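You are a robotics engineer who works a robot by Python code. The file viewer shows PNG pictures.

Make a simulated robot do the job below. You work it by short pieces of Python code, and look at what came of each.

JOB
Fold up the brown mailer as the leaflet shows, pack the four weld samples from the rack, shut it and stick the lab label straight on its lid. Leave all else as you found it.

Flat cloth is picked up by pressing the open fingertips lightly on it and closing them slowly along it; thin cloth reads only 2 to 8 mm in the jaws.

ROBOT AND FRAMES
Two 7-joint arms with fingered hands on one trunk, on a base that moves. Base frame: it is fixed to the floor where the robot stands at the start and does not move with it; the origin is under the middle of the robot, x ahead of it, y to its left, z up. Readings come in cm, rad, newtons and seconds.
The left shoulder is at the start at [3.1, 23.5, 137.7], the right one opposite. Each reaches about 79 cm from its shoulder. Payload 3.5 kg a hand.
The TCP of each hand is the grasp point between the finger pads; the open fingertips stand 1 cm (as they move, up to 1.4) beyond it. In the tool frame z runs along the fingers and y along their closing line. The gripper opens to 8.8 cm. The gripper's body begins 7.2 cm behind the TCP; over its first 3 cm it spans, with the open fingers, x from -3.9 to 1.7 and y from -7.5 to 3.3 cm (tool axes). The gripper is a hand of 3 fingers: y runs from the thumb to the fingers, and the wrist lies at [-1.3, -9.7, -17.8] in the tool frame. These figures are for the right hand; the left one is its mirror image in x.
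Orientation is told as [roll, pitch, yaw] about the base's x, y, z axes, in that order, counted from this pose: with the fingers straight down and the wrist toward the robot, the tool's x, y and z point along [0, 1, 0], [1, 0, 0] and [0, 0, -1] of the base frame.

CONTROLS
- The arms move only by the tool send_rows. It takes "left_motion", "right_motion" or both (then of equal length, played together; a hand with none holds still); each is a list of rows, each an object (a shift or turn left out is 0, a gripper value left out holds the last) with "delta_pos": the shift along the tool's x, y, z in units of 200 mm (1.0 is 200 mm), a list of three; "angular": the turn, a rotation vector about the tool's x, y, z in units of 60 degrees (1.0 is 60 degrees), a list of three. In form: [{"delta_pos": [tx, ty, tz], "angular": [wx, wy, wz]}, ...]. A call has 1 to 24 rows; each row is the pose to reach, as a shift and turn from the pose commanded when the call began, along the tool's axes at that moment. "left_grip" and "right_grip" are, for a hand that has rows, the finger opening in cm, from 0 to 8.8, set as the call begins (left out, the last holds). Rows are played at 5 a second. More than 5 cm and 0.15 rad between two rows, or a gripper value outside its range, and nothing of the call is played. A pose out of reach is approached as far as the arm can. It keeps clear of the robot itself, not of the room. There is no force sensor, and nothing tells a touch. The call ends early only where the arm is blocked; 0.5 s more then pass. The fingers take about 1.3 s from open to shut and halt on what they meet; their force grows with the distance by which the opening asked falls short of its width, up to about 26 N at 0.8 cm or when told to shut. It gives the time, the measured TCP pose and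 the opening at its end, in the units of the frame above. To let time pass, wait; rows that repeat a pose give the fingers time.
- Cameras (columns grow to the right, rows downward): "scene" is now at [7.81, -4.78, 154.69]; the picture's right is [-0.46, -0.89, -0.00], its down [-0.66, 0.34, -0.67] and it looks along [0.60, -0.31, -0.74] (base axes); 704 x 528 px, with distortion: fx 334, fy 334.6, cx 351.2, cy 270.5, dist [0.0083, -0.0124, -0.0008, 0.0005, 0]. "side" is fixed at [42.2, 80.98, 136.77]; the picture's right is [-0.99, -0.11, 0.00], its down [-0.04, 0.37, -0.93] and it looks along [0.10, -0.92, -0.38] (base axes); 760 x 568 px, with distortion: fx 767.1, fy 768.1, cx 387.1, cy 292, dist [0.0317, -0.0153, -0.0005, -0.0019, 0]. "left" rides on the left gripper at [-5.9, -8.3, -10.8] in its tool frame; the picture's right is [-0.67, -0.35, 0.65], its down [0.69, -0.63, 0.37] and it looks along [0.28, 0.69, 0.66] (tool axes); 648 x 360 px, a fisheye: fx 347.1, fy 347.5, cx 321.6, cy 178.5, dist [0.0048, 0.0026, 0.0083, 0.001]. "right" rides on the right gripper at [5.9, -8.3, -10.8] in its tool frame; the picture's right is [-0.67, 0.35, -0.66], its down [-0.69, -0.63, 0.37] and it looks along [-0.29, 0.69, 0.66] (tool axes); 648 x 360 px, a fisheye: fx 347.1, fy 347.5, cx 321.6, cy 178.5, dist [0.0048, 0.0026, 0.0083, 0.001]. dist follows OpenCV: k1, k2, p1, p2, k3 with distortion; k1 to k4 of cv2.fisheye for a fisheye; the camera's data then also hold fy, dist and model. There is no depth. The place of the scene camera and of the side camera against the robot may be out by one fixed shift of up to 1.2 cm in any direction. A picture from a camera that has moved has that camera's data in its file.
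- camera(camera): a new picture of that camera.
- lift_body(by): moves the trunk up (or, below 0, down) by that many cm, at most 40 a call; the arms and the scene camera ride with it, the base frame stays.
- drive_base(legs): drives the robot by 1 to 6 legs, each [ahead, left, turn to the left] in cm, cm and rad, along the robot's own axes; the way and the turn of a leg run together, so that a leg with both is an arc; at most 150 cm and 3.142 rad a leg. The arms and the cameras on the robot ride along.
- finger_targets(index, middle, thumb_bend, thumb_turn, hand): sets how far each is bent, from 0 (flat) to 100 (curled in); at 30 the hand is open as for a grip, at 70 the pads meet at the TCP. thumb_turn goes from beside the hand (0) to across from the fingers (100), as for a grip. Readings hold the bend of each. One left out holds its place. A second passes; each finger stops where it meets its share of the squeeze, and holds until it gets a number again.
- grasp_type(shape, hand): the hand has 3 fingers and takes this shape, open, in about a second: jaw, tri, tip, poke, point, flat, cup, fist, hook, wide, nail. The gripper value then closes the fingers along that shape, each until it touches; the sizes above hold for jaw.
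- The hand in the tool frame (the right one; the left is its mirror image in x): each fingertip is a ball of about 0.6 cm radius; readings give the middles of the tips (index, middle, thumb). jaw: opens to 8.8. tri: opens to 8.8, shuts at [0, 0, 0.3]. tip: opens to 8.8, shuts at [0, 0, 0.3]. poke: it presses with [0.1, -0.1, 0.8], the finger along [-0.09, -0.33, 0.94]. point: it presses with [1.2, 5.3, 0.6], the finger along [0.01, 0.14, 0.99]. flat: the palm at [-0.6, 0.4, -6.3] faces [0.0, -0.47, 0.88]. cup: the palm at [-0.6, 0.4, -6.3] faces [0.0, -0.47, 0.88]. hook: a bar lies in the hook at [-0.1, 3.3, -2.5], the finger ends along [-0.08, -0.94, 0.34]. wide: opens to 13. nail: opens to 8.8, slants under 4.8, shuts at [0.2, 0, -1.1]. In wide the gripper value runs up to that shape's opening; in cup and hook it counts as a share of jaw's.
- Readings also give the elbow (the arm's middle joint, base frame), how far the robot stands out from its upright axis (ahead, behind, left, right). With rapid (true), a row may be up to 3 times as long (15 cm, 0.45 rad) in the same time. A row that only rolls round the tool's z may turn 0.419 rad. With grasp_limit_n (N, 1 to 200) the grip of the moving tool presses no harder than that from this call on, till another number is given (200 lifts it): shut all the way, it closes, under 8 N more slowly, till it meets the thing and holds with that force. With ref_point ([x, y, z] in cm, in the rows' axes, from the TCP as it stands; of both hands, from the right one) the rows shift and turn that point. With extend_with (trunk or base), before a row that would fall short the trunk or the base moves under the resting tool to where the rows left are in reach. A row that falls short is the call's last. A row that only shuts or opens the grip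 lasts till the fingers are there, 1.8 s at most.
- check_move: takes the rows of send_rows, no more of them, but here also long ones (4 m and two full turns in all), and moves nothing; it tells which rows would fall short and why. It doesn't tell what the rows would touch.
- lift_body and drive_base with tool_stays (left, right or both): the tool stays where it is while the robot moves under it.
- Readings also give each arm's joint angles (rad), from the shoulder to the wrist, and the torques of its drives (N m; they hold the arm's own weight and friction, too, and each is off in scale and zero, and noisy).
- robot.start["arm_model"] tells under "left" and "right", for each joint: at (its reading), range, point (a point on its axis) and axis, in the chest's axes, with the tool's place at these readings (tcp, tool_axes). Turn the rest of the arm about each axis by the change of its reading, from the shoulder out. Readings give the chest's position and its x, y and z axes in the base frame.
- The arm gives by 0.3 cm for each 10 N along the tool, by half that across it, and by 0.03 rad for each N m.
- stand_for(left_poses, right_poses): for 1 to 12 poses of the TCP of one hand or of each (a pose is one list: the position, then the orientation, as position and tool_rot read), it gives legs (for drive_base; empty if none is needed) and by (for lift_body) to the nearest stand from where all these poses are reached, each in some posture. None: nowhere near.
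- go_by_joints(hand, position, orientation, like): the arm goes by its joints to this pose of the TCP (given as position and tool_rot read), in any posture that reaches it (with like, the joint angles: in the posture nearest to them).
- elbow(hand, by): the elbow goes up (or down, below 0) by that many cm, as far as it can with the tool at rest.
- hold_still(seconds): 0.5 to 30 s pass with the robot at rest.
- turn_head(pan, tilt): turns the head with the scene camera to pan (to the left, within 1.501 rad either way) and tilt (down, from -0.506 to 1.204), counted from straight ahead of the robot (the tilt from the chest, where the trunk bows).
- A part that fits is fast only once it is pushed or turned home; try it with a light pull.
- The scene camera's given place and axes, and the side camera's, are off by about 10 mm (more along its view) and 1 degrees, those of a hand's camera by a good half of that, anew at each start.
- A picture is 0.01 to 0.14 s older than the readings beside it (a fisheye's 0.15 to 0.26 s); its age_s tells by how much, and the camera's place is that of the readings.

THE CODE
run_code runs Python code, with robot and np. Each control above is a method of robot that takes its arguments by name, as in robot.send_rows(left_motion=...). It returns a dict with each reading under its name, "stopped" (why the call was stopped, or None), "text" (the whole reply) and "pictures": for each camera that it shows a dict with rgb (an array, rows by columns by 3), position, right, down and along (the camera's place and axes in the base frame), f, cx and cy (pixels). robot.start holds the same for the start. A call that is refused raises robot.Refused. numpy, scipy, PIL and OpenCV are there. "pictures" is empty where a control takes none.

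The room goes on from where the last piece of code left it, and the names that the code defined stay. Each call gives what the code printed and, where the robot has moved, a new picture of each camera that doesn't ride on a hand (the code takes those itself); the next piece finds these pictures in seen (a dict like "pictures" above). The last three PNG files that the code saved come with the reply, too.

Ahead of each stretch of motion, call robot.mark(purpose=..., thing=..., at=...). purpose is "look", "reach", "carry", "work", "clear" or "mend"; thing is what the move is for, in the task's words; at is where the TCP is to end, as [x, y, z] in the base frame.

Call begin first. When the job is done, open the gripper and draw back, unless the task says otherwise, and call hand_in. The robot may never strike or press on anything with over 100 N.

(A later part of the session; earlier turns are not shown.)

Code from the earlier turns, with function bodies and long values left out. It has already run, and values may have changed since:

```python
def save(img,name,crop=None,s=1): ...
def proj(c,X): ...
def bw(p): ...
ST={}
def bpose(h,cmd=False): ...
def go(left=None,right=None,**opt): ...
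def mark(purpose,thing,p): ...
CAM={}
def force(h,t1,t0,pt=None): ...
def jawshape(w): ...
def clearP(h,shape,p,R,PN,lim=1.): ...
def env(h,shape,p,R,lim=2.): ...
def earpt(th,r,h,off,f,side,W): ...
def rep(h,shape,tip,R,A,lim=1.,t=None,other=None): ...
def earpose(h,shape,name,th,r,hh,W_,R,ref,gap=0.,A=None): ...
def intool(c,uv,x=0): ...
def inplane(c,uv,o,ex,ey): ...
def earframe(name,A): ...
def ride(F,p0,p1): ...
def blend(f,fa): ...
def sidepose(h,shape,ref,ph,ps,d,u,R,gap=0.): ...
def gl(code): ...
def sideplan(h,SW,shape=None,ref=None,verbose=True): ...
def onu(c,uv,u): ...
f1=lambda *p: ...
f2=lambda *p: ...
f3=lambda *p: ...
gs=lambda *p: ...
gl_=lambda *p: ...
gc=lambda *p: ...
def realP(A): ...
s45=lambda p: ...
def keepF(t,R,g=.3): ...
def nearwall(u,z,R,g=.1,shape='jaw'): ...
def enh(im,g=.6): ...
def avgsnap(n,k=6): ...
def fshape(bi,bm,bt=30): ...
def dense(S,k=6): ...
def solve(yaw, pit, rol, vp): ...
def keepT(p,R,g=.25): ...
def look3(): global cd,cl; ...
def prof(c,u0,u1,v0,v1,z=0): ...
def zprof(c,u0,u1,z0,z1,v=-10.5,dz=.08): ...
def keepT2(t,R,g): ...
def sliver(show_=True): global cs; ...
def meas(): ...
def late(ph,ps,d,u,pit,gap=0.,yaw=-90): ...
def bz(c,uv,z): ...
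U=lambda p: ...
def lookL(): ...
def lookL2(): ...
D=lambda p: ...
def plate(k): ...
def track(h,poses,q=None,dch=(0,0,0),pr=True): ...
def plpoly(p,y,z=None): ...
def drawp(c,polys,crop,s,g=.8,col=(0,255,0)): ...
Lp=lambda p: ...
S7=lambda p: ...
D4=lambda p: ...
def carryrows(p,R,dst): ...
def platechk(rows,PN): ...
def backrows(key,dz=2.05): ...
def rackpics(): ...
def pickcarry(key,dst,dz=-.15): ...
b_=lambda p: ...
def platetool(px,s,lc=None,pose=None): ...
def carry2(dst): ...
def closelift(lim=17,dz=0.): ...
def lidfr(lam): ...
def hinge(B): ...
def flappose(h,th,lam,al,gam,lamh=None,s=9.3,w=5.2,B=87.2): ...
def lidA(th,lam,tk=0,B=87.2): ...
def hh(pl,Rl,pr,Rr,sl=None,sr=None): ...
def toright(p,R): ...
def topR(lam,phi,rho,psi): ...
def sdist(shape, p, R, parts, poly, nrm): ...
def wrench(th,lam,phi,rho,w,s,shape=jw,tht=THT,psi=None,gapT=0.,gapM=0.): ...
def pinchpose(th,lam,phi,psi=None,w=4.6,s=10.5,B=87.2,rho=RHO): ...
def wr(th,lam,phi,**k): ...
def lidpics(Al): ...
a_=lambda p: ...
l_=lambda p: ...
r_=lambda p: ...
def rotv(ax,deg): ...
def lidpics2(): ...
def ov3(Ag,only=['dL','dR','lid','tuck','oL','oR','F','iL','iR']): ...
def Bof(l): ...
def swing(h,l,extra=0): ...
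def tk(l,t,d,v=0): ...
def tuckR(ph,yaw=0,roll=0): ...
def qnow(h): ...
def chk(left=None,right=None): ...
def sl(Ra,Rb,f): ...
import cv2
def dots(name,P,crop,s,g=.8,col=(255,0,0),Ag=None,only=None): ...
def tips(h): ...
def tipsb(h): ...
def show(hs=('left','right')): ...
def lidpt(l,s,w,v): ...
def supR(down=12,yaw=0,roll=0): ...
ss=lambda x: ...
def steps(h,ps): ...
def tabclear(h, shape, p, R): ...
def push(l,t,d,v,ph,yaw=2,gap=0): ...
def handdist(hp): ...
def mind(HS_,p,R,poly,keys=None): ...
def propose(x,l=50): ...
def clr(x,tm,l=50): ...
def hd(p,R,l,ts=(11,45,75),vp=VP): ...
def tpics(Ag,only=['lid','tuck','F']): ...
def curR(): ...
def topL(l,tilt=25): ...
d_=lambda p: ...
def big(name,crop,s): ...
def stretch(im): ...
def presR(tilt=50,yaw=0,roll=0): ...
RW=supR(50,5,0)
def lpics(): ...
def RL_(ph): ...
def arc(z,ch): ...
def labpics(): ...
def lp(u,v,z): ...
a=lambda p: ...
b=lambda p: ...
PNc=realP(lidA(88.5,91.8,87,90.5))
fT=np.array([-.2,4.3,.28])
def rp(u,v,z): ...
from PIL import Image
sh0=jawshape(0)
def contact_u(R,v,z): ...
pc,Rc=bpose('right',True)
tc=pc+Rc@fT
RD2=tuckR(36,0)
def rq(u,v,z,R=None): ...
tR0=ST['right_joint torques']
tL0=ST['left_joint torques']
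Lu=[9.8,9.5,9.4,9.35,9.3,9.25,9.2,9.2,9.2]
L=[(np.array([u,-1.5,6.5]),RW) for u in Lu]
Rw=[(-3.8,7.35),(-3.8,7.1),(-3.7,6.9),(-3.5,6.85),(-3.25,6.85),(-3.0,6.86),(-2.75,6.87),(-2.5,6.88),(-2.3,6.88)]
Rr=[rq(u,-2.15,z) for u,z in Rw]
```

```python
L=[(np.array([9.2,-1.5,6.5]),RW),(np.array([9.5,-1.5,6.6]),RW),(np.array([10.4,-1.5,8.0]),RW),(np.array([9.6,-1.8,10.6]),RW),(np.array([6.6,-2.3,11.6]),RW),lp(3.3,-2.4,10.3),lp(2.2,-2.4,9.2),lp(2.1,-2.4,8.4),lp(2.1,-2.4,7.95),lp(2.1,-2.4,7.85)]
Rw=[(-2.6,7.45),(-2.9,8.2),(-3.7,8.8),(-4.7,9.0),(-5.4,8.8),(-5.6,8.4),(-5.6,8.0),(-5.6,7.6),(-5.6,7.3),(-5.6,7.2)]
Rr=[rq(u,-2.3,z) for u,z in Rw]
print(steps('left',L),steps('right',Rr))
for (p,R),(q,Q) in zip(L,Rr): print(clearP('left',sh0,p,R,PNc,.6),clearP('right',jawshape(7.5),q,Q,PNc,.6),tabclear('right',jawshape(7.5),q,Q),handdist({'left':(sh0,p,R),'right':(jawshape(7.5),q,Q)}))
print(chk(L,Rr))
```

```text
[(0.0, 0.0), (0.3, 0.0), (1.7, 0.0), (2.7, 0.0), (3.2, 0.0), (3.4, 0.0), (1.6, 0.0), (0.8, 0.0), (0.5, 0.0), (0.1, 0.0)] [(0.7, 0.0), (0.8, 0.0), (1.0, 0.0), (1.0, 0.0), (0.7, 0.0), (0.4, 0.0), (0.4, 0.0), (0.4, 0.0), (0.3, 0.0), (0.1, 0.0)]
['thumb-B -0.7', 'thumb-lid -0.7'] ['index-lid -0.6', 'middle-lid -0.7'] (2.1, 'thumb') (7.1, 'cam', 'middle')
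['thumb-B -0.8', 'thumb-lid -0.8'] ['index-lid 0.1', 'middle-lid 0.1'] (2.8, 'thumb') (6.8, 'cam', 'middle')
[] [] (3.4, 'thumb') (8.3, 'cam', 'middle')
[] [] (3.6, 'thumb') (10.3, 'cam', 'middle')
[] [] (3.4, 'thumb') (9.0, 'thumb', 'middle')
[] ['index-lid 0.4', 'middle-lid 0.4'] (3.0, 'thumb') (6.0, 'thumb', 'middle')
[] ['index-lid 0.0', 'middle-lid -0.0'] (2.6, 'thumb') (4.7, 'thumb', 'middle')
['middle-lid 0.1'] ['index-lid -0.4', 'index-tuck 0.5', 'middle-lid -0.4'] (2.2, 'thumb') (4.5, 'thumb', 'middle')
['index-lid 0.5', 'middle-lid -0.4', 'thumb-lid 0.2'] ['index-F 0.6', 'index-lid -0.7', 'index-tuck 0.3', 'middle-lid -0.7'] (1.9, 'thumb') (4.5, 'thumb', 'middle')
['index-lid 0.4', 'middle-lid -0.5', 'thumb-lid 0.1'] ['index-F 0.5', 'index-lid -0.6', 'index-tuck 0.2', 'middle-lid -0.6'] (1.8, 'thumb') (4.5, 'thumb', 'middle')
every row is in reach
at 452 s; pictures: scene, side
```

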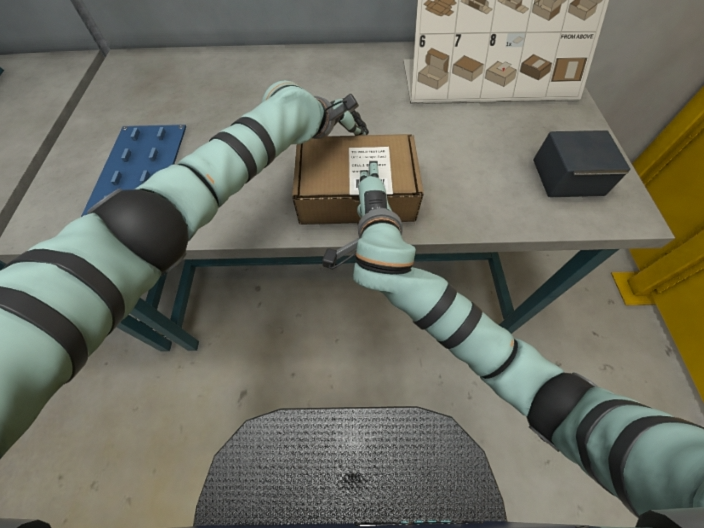

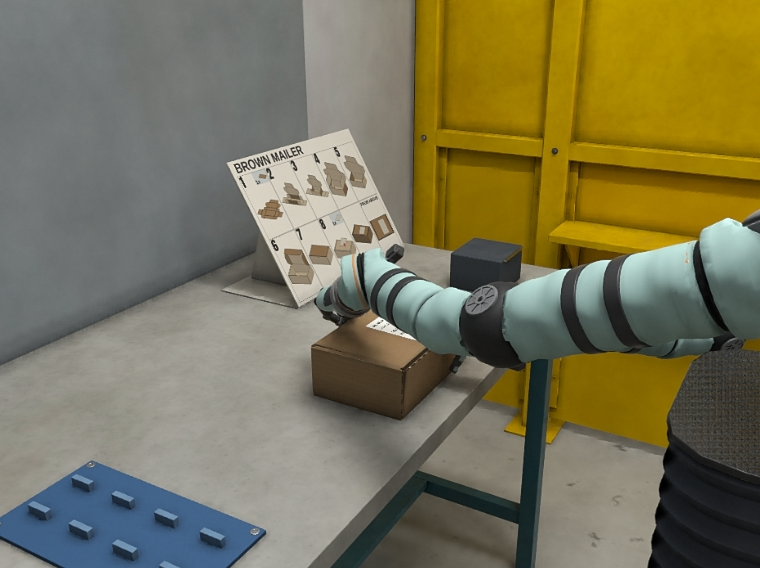

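```python
mark('work','lab label: press both ends down',Rr[-1][0])
go(left=L,right=Rr)
show()
labpics()
```

```text
left wide tcp [ 1.94 -2.93  8.95] err [-0.17 -0.04  0.34] 0.006 w 0.01 bend [69.0, 73.0, 70.0, 100.0]
   tips [[2.72, -3.5, 8.96], [1.65, -2.29, 8.27], [2.05, -2.95, 8.88]] tool [[-0.49, 0.72, 0.41], [0.94, -0.24, 0.09], [0.02, 0.1, 0.08]]
   q [1.035, 0.354, -0.792, 1.286, 0.86, -0.949, 1.545] elbow [-28.9  29.3  20.2]
right jaw tcp [-9.25 -2.09  5.5 ] err [-0.01  0.01  0.6 ] 0.016 w 7.83 bend [34.0, 33.0, 34.0, 98.0]
   tips [[-5.37, -1.6, 7.96], [-5.38, -3.03, 8.11], [-12.54, -2.07, 2.55]] tool [[0.49, 4.58, 0.36], [-0.94, 4.66, 0.24], [0.02, -4.4, 0.38]]
   q [0.403, 0.215, -0.757, 1.862, -0.337, -1.318, 1.415] elbow [-44.6 -25.7   7.4]
at 454 s; pictures: scene, side, a.png, b.png, c.png
```

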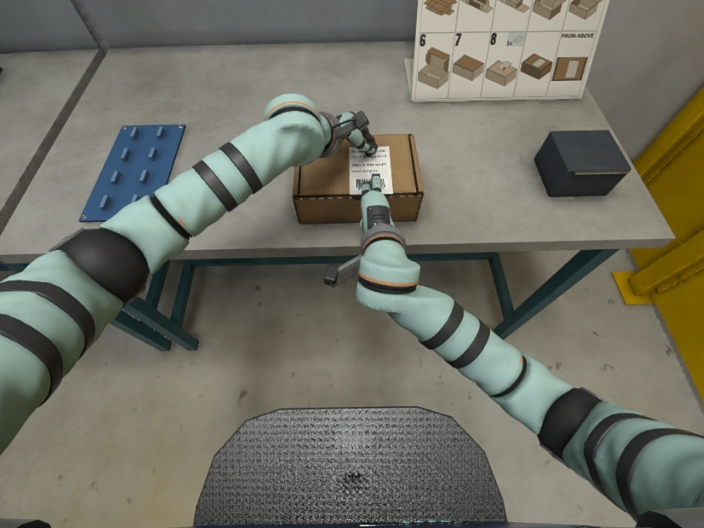

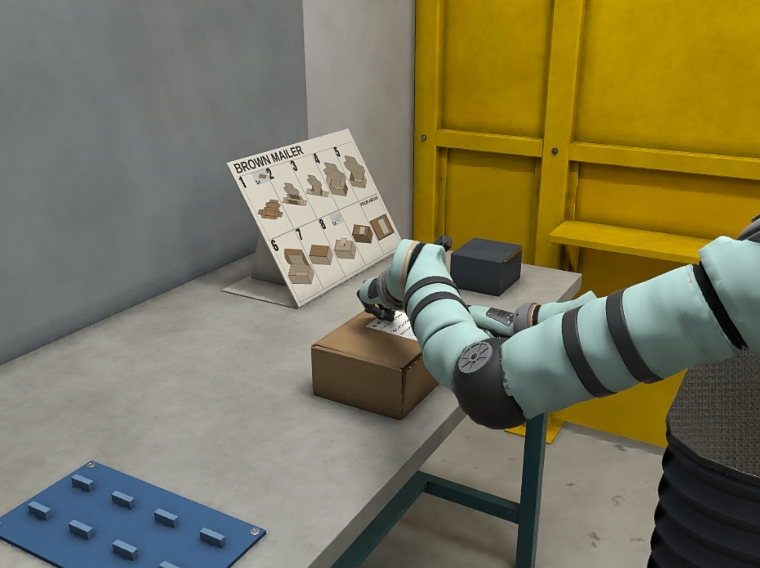

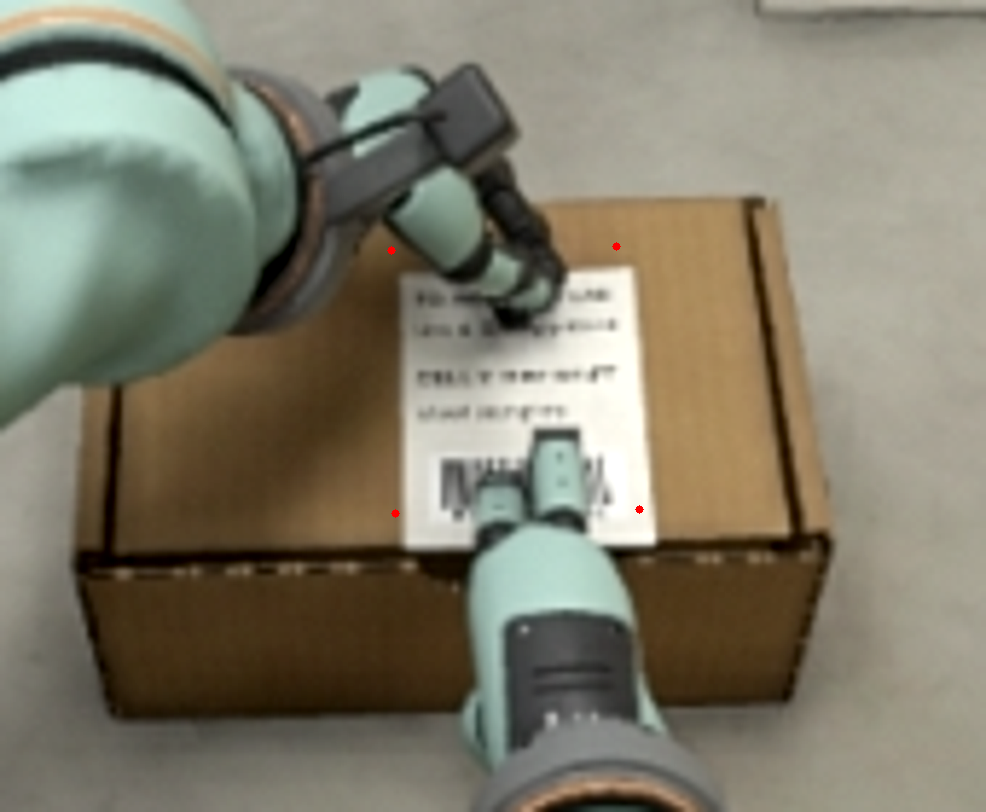

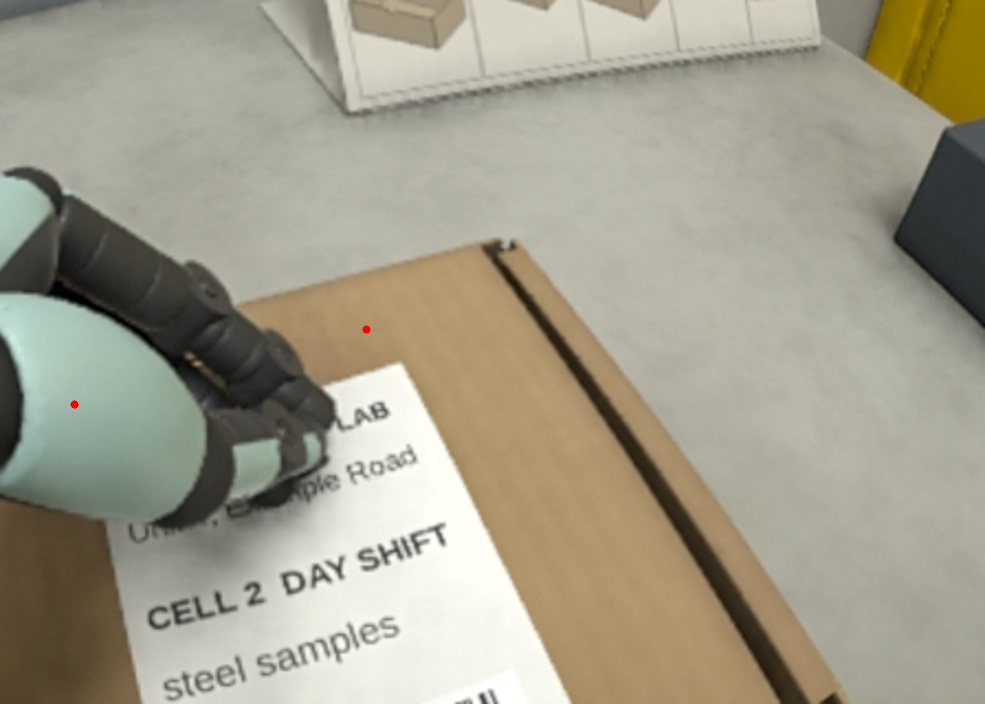

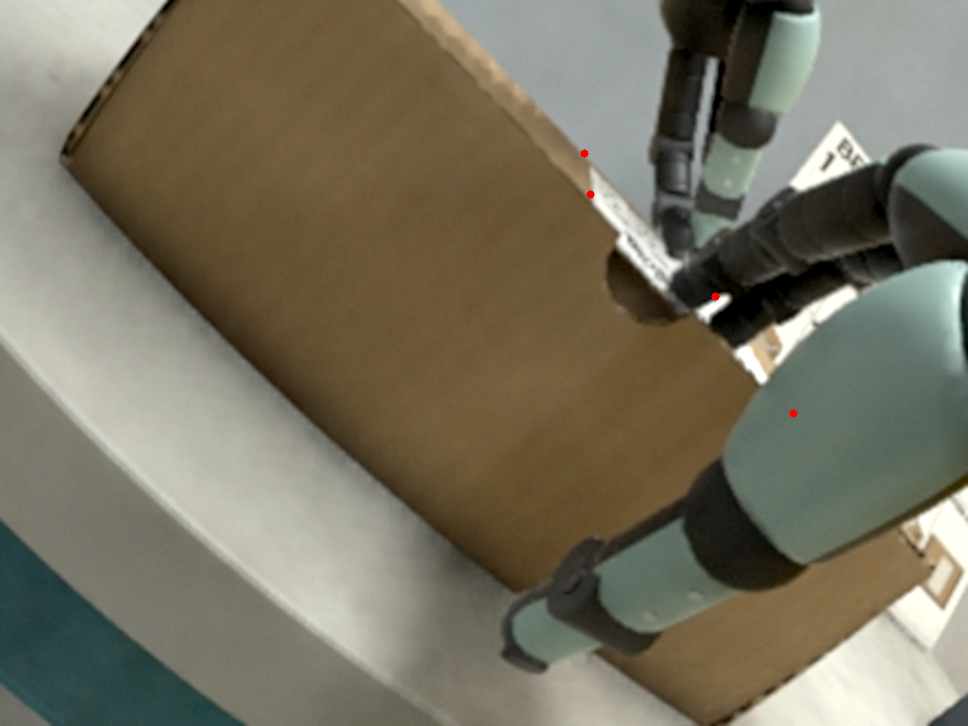

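```python
tR1=ST['right_joint torques']; tL1=ST['left_joint torques']
L=[lp(u,-2.4,z) for u,z in [(2.1,7.55),(2.0,7.35),(1.75,7.3),(1.5,7.3),(1.35,7.3)]]
Rr=[rq(u,-2.3,z) for u,z in [(-5.6,7.2),(-5.7,7.15),(-5.95,7.15),(-6.2,7.15),(-6.35,7.15)]]
mark('work','lab label: smooth it and seat the lid',Rr[-1][0])
go(left=L,right=Rr)
show(); print('F right',force('right',ST['right_joint torques'],tR1).round(1),'F left',force('left',ST['left_joint torques'],tL1).round(1))
labpics()
```

```text
left wide tcp [ 1.42 -2.86  8.85] err [0.05 0.03 0.79] 0.009 w 0.01 bend [69.0, 74.0, 70.0, 100.0]
   tips [[2.19, -3.44, 8.86], [1.17, -2.2, 8.32], [1.52, -2.89, 8.78]] tool [[-0.49, 0.72, 0.41], [0.86, -0.19, -0.04], [0.02, 0.1, 0.08]]
   q [1.016, 0.358, -0.791, 1.318, 0.841, -0.96, 1.562] elbow [-29.2  29.6  19.6]
right jaw tcp [-9.84 -2.17  5.47] err [ 0.16 -0.07  0.62] 0.020 w 7.66 bend [36.0, 34.0, 34.0, 98.0]
   tips [[-6.13, -1.72, 7.85], [-5.98, -3.11, 8.09], [-13.12, -2.14, 2.51]] tool [[0.45, 4.39, 0.34], [-0.94, 4.66, 0.24], [0.02, -4.4, 0.38]]
   q [0.393, 0.223, -0.773, 1.878, -0.346, -1.33, 1.429] elbow [-45.  -25.8   7.7]
F right [5.9 1.5 2.3] F left [ 7.8 -2.6  8.4]
at 456 s; pictures: scene, side, a.png, b.png, c.png
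```

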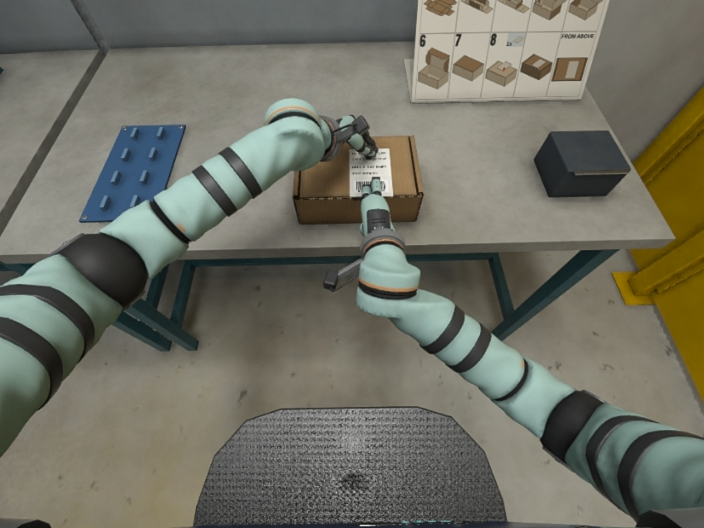

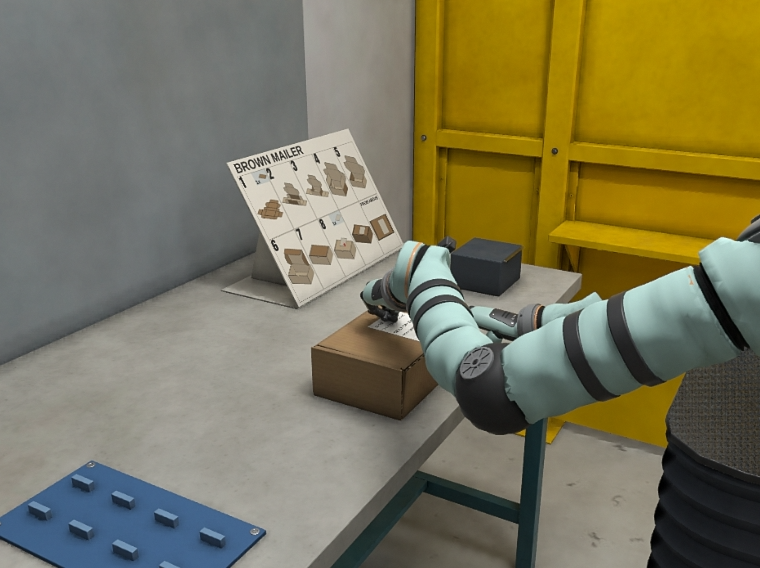

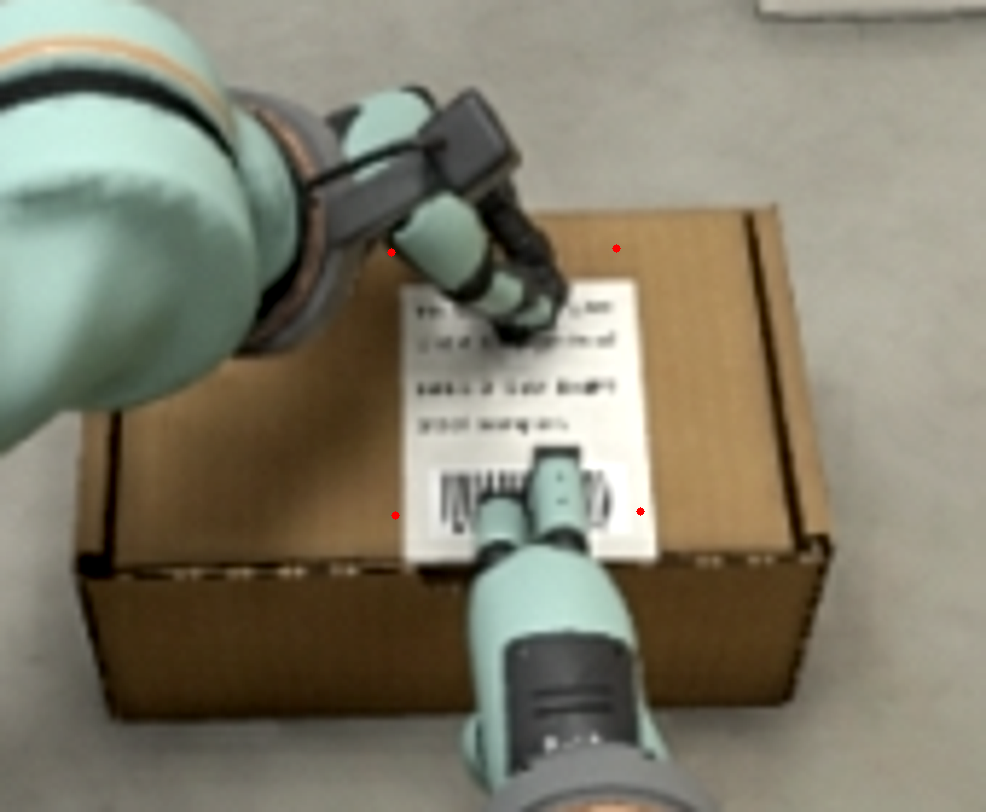

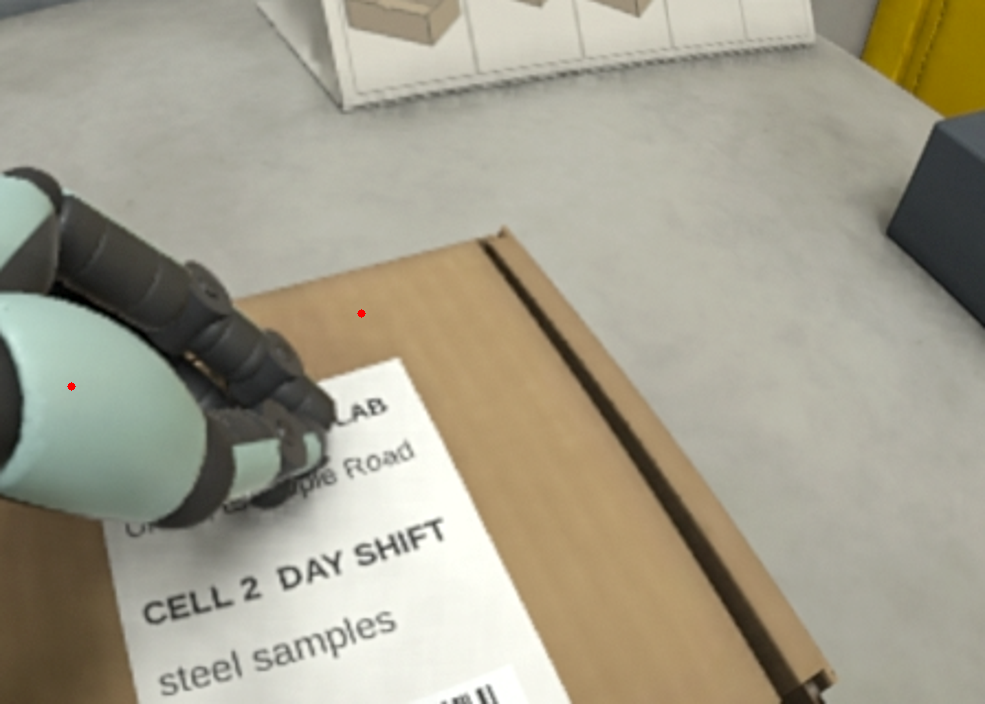

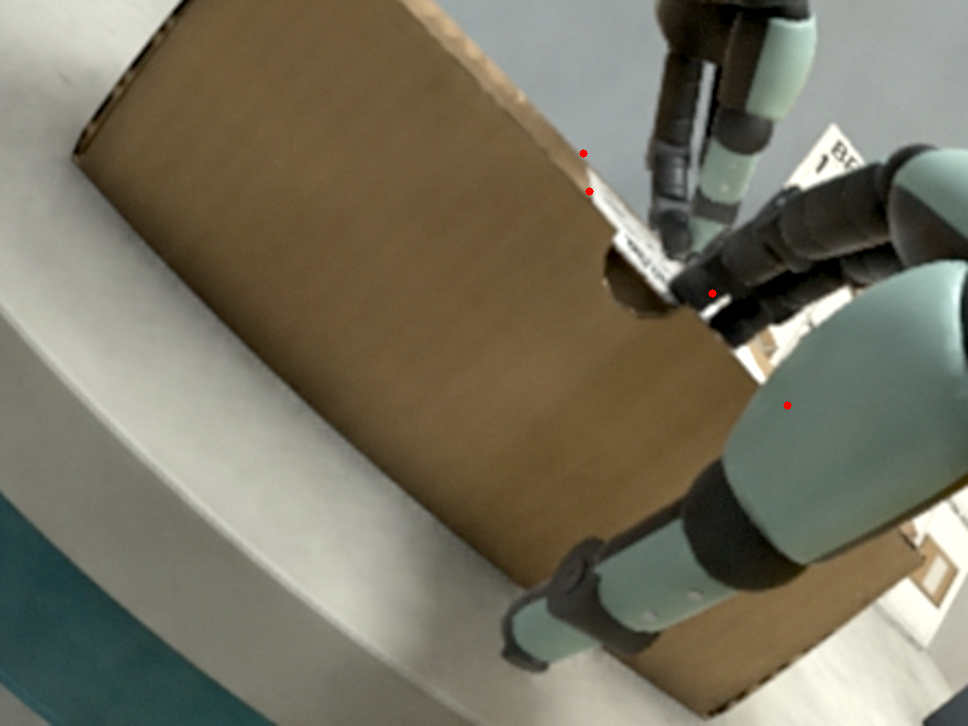

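```python
pl,_=bpose('left',True); pr,_=bpose('right',True); print(pl,pr)
RWe=supR(55,25,0)
L=[(pl+[.15,0,1.6],RW),(pl+[-.2,.6,4.6],RW),(pl+[-1.4,2.6,8.2],sl(RW,RWe,.15)),(pl+[-3.4,5.8,10.8],sl(RW,RWe,.35)),(pl+[-5.8,9.6,12.4],sl(RW,RWe,.55)),(pl+[-8.2,13.4,13.4],sl(RW,RWe,.75)),(pl+[-10.2,16.6,14],sl(RW,RWe,.9)),(pl+[-11.2,18.4,14.2],RWe)]
Rr=[(pr+d,RD2) for d in np.array([[.1,0,1.6],[-.6,-.3,4.4],[-2.2,-1.8,7.4],[-4.2,-4.6,9.8],[-6.0,-8.2,11.4],[-7.4,-12,12.4],[-8.4,-15,13],[-8.8,-16.6,13.2]])]
print(steps('left',L),steps('right',Rr))
for (p,R),(q,Q) in zip(L,Rr): print(clearP('left',jawshape(8.8),p,R,PNc,1),clearP('right',jawshape(8.8),q,Q,PNc,1),tabclear('right',jawshape(8.8),q,Q),handdist({'left':(jawshape(8.8),p,R),'right':(jawshape(8.8),q,Q)}))
print(chk(L,Rr)); print(L[-1][0],Rr[-1][0])
```

```text
[ 1.36 -2.89  8.06] [-9.99 -2.1   4.85]
[(1.6, 0.0), (3.1, 0.0), (4.3, 0.054), (4.6, 0.072), (4.8, 0.072), (4.6, 0.072), (3.8, 0.054), (2.1, 0.036)] [(1.6, 0.0), (2.9, 0.0), (3.7, 0.0), (4.2, 0.0), (4.3, 0.0), (4.2, 0.0), (3.2, 0.0), (1.7, 0.0)]
['middle-B 0.8', 'middle-lid 0.5'] [] (3.0, 'thumb') (1.1, 'thumb', 'middle')
[] [] (5.9, 'thumb') (1.5, 'thumb', 'middle')
[] [] (9.2, 'thumb') (2.9, 'thumb', 'index')
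[] [] (12.2, 'thumb') (7.5, 'thumb', 'index')
[] [] (14.4, 'thumb') (14.2, 'thumb', 'index')
[] [] (16.0, 'thumb') (21.2, 'thumb', 'index')
[] [] (17.1, 'thumb') (25.4, 'cam', 'cam')
[] [] (17.5, 'thumb') (27.5, 'cam', 'cam')
right hand would fall short: row 6, 7, 8 (row 6: joint 4 at its end (1 is at the shoulder); short by 0.8 cm and 0.0 rad; the last pose is in reach with the trunk moved by 5.0 cm; with extend_with the robot looks for a place from which the rows are in reach)
[-9.84 15.51 22.26] [-18.79 -18.7   18.05]
at 456 s; pictures: scene, side
```

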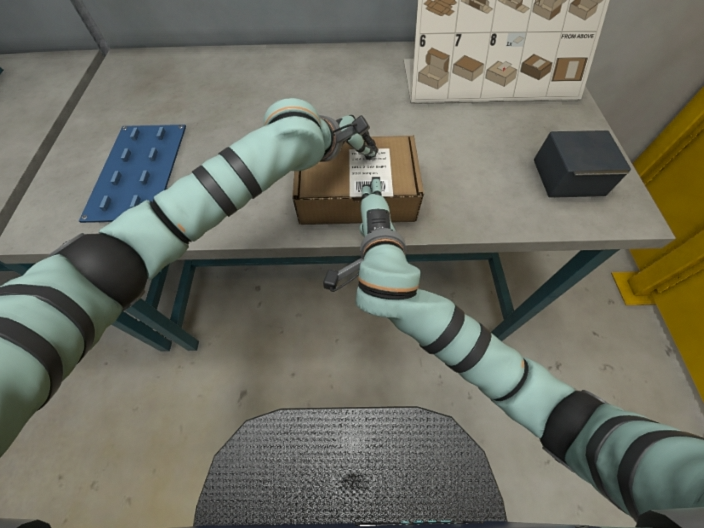

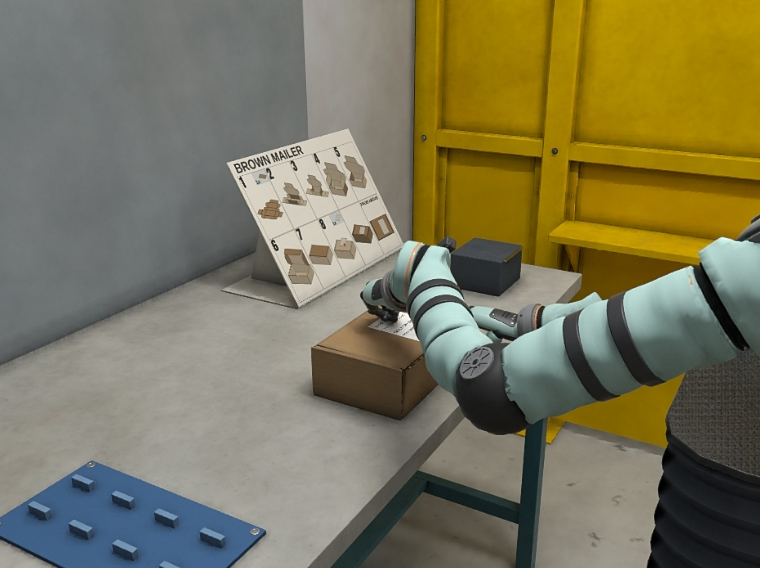

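```python
D=np.array([[.1,0,1.6],[-.6,-.4,4.2],[-1.8,-2.2,6.8],[-3.0,-5.4,8.6],[-3.9,-9.4,9.6],[-4.5,-13.4,10.2],[-4.9,-16.6,10.5],[-5.0,-18.2,10.6]])
Rr=[(pr+d,rotv([0,0,1],12*f)@RD2) for d,f in zip(D,(0,0,.15,.35,.55,.75,.9,1))]
print(steps('right',Rr))
for (q,Q) in Rr: print(clearP('right',jawshape(8.8),q,Q,PNc,1.5),tabclear('right',jawshape(8.8),q,Q))
t=chk(L,Rr); print(t)
if t.startswith('every row'):
    mark('clear','lab label and mailer',Rr[-1][0])
    go(left=L,right=Rr,left_grip=8.8,right_grip=8.8)
    show()
    lpics()
    Image.fromarray(dots('scene',[],(280,110,450,240),5.8,g=.9)).save('a.png')
    Image.fromarray(CAM['left']['rgb']).resize((1296,720),Image.LANCZOS).save('b.png')
    Image.fromarray(CAM['right']['rgb']).resize((1296,720),Image.LANCZOS).save('c.png')
```

```text
[(1.6, 0.0), (2.7, 0.0), (3.4, 0.031), (3.9, 0.042), (4.2, 0.042), (4.1, 0.042), (3.2, 0.031), (1.6, 0.021)]
['index-lid 1.1', 'middle-lid 1.1'] (3.0, 'thumb')
[] (5.7, 'thumb')
[] (8.5, 'thumb')
[] (10.6, 'thumb')
[] (11.9, 'thumb')
[] (12.7, 'thumb')
[] (13.2, 'thumb')
[] (13.4, 'thumb')
every row is in reach
left wide tcp [-9.89 15.64 22.59] err [-0.05  0.12  0.33] 0.003 w 8.13 bend [33.0, 30.0, 35.0, 97.0]
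   tips [[-5.48, 17.05, 22.64], [-5.59, 18.28, 21.73], [-14.42, 13.5, 22.57]] tool [[-0.5, 4.59, 0.28], [0.97, 5.01, 0.36], [-0.01, -5.01, 0.04]]
   q [0.857, 0.909, -0.518, 2.239, 1.232, -1.824, 2.314] elbow [-34.9  45.6  24.2]
right jaw tcp [-14.85 -20.19  15.52] err [0.14 0.11 0.07] 0.009 w 8.1 bend [31.0, 30.0, 35.0, 97.0]
   tips [[-11.04, -18.84, 17.97], [-10.56, -20.21, 18.21], [-18.85, -21.06, 12.51]] tool [[0.56, 4.68, 0.36], [-0.87, 4.98, 0.28], [-0.05, -5.08, 0.05]]
   q [0.122, 0.869, -0.26, 2.44, 0.38, -1.1, 1.096] elbow [-52.1 -44.7  15.4]
at 459 s; pictures: scene, side, a.png, b.png, c.png
```

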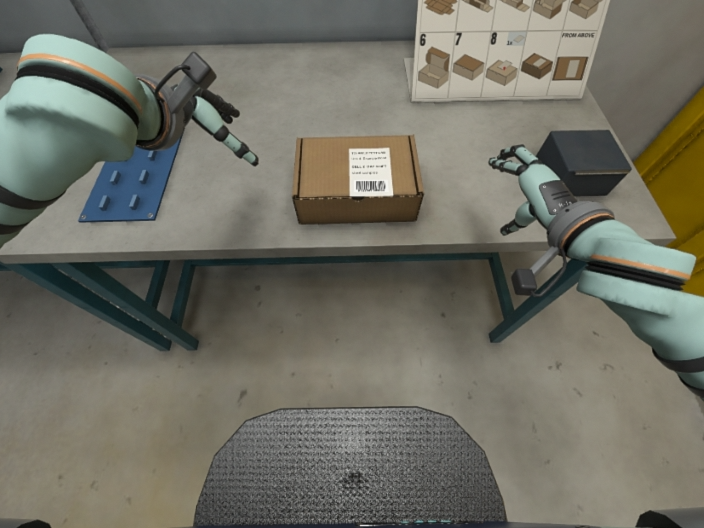

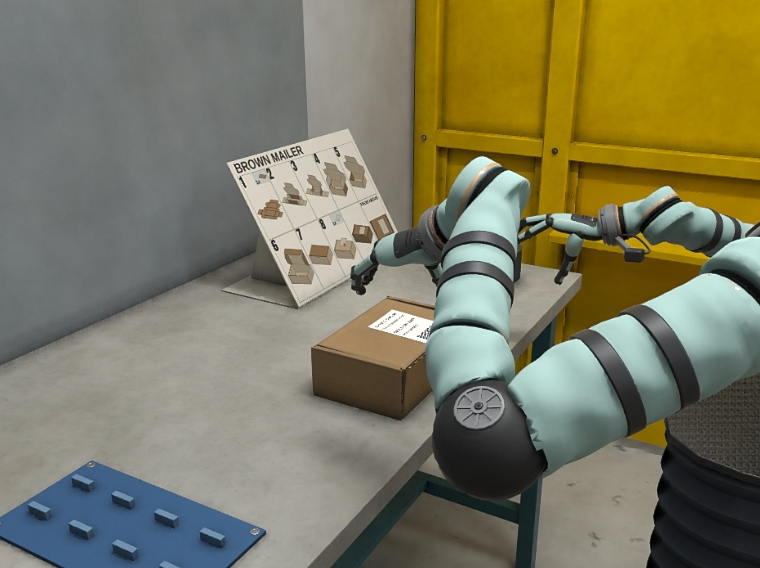

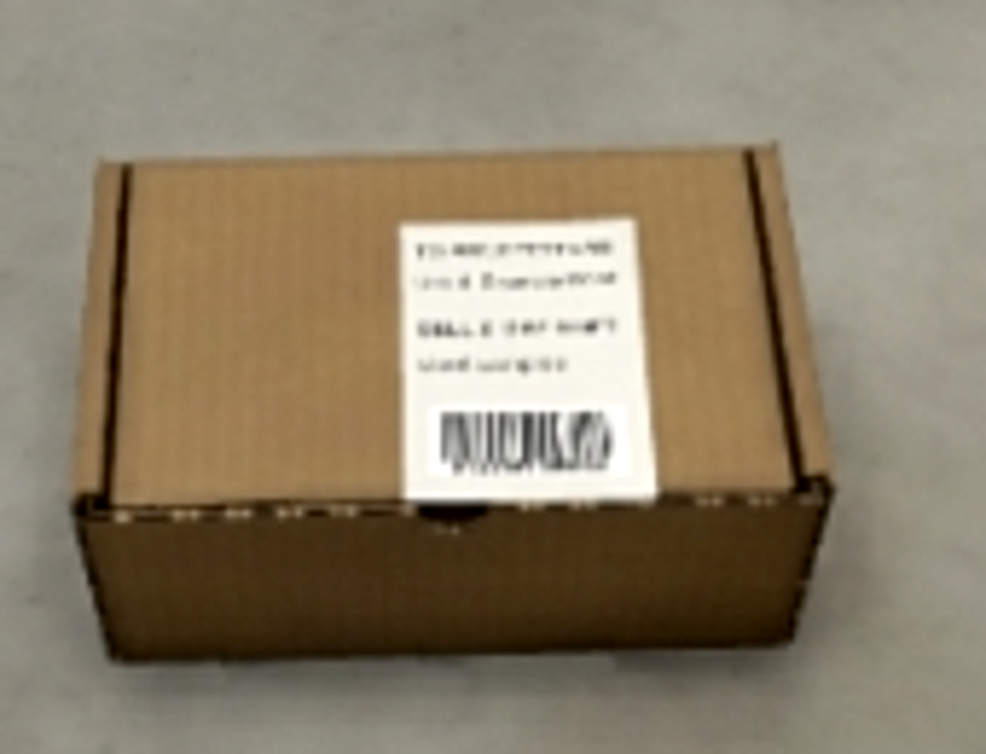

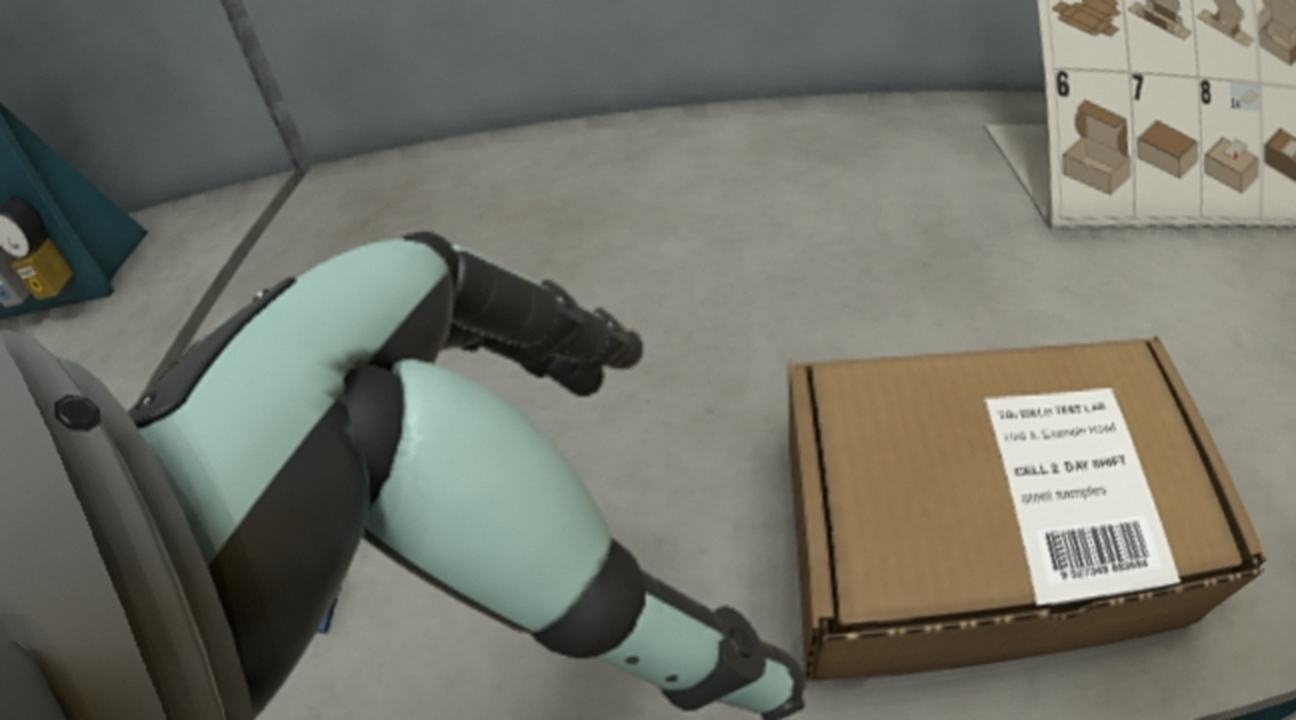

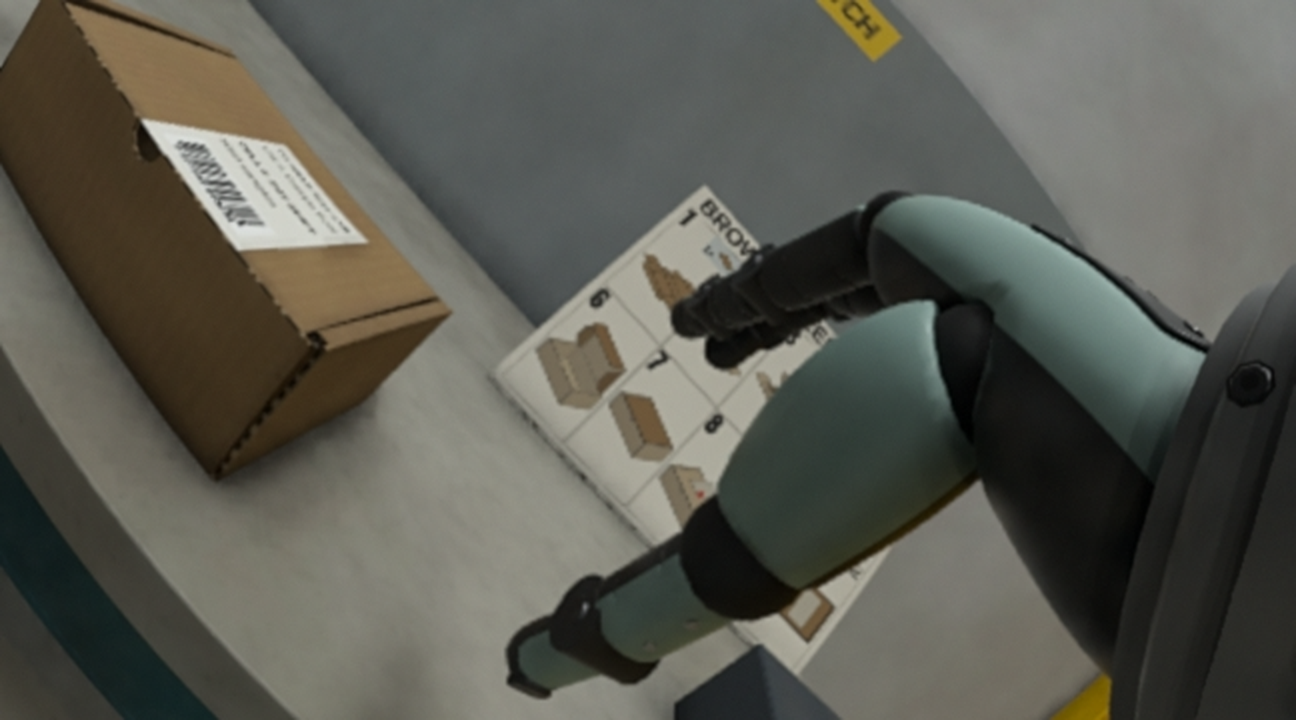

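```python
before=avgsnap('scene',6)['rgb'].astype(float)
r=robot.hold_still(seconds=3)
cs=avgsnap('scene',8); cl=avgsnap('left',8); cr=avgsnap('right',8)
print('change in box region',np.abs(cs['rgb'].astype(float)-before)[130:228,288:428].mean().round(2),np.abs(cs['rgb'].astype(float)-before)[130:228,288:428].max())
def rect(c,u0=-9.5,u1=9,v0=-12.5,v1=12.5,s=40):
    us=np.arange(u1,u0,-1/s); vs=np.arange(v1,v0,-1/s)
    V,U=np.meshgrid(vs,us); Z=7.85+(U-7.5)*0.03
    P=np.stack([U,V,Z],-1).reshape(-1,3)
    o=bw(np.zeros(3)); M=np.array([bw(e)-o for e in np.eye(3)])
    uv=np.array(proj(c,o+P@M),dtype=np.float32).reshape(len(us),len(vs),2)
    return cv2.remap(c['rgb'],uv[...,0],uv[...,1],cv2.INTER_CUBIC)
A_=rect(cl); Image.fromarray(enh(A_,.85)).save('a.png')
B_=rect(cs); Image.fromarray(enh(B_,.85)).save('b.png')
for nm,I in (('left',A_),('scene',B_)):
    g=I.astype(float); w=(g[...,2]>0.75*g[...,0])&(g[...,2]>125)
    n,lab,st,_=cv2.connectedComponentsWithStats(w[50:700,100:900].astype(np.uint8))
    k=lab[200,500]; pts=np.argwhere(lab==k)[:,::-1].astype(np.float32)
    rc=cv2.minAreaRect(pts); print(nm,'label size',np.round(np.array(rc[1])/40,2),'angle',round(rc[2],2))
    gr=g.mean(2); out=[]
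    for x0,x1 in ((40,130),(870,960)):
        ys=np.arange(130,600,10); xs=[x0+gr[y-3:y+3,x0:x1].mean(0).argmin() for y in ys]; out.append(np.degrees(np.arctan(np.polyfit(ys,xs,1)[0])))
    ys=np.arange(230,620,10); m=np.zeros(w.shape,bool); m[50:700,100:900]=lab==k
    out2=[np.degrees(np.arctan(np.polyfit(ys,[f(np.where(m[y])[0]) for y in ys],1)[0])) for f in (np.min,np.max)]
    print('  lid sides',np.round(out,2),'label sides',np.round(out2,2))
save(enh(cr['rgb'],.7),'c.png',(40,30,200,180),6)
```

```text
change in box region 0.34 4.0
left label size [15.9  19.98] angle 90.0
  lid sides [0.56 0.52] label sides [0. 0.]
scene label size [ 7.87 11.87] angle 0.0
  lid sides [0.4  0.75] label sides [ 0.04 -0.37]
at 466 s; pictures: scene, side, a.png, b.png, c.png
```

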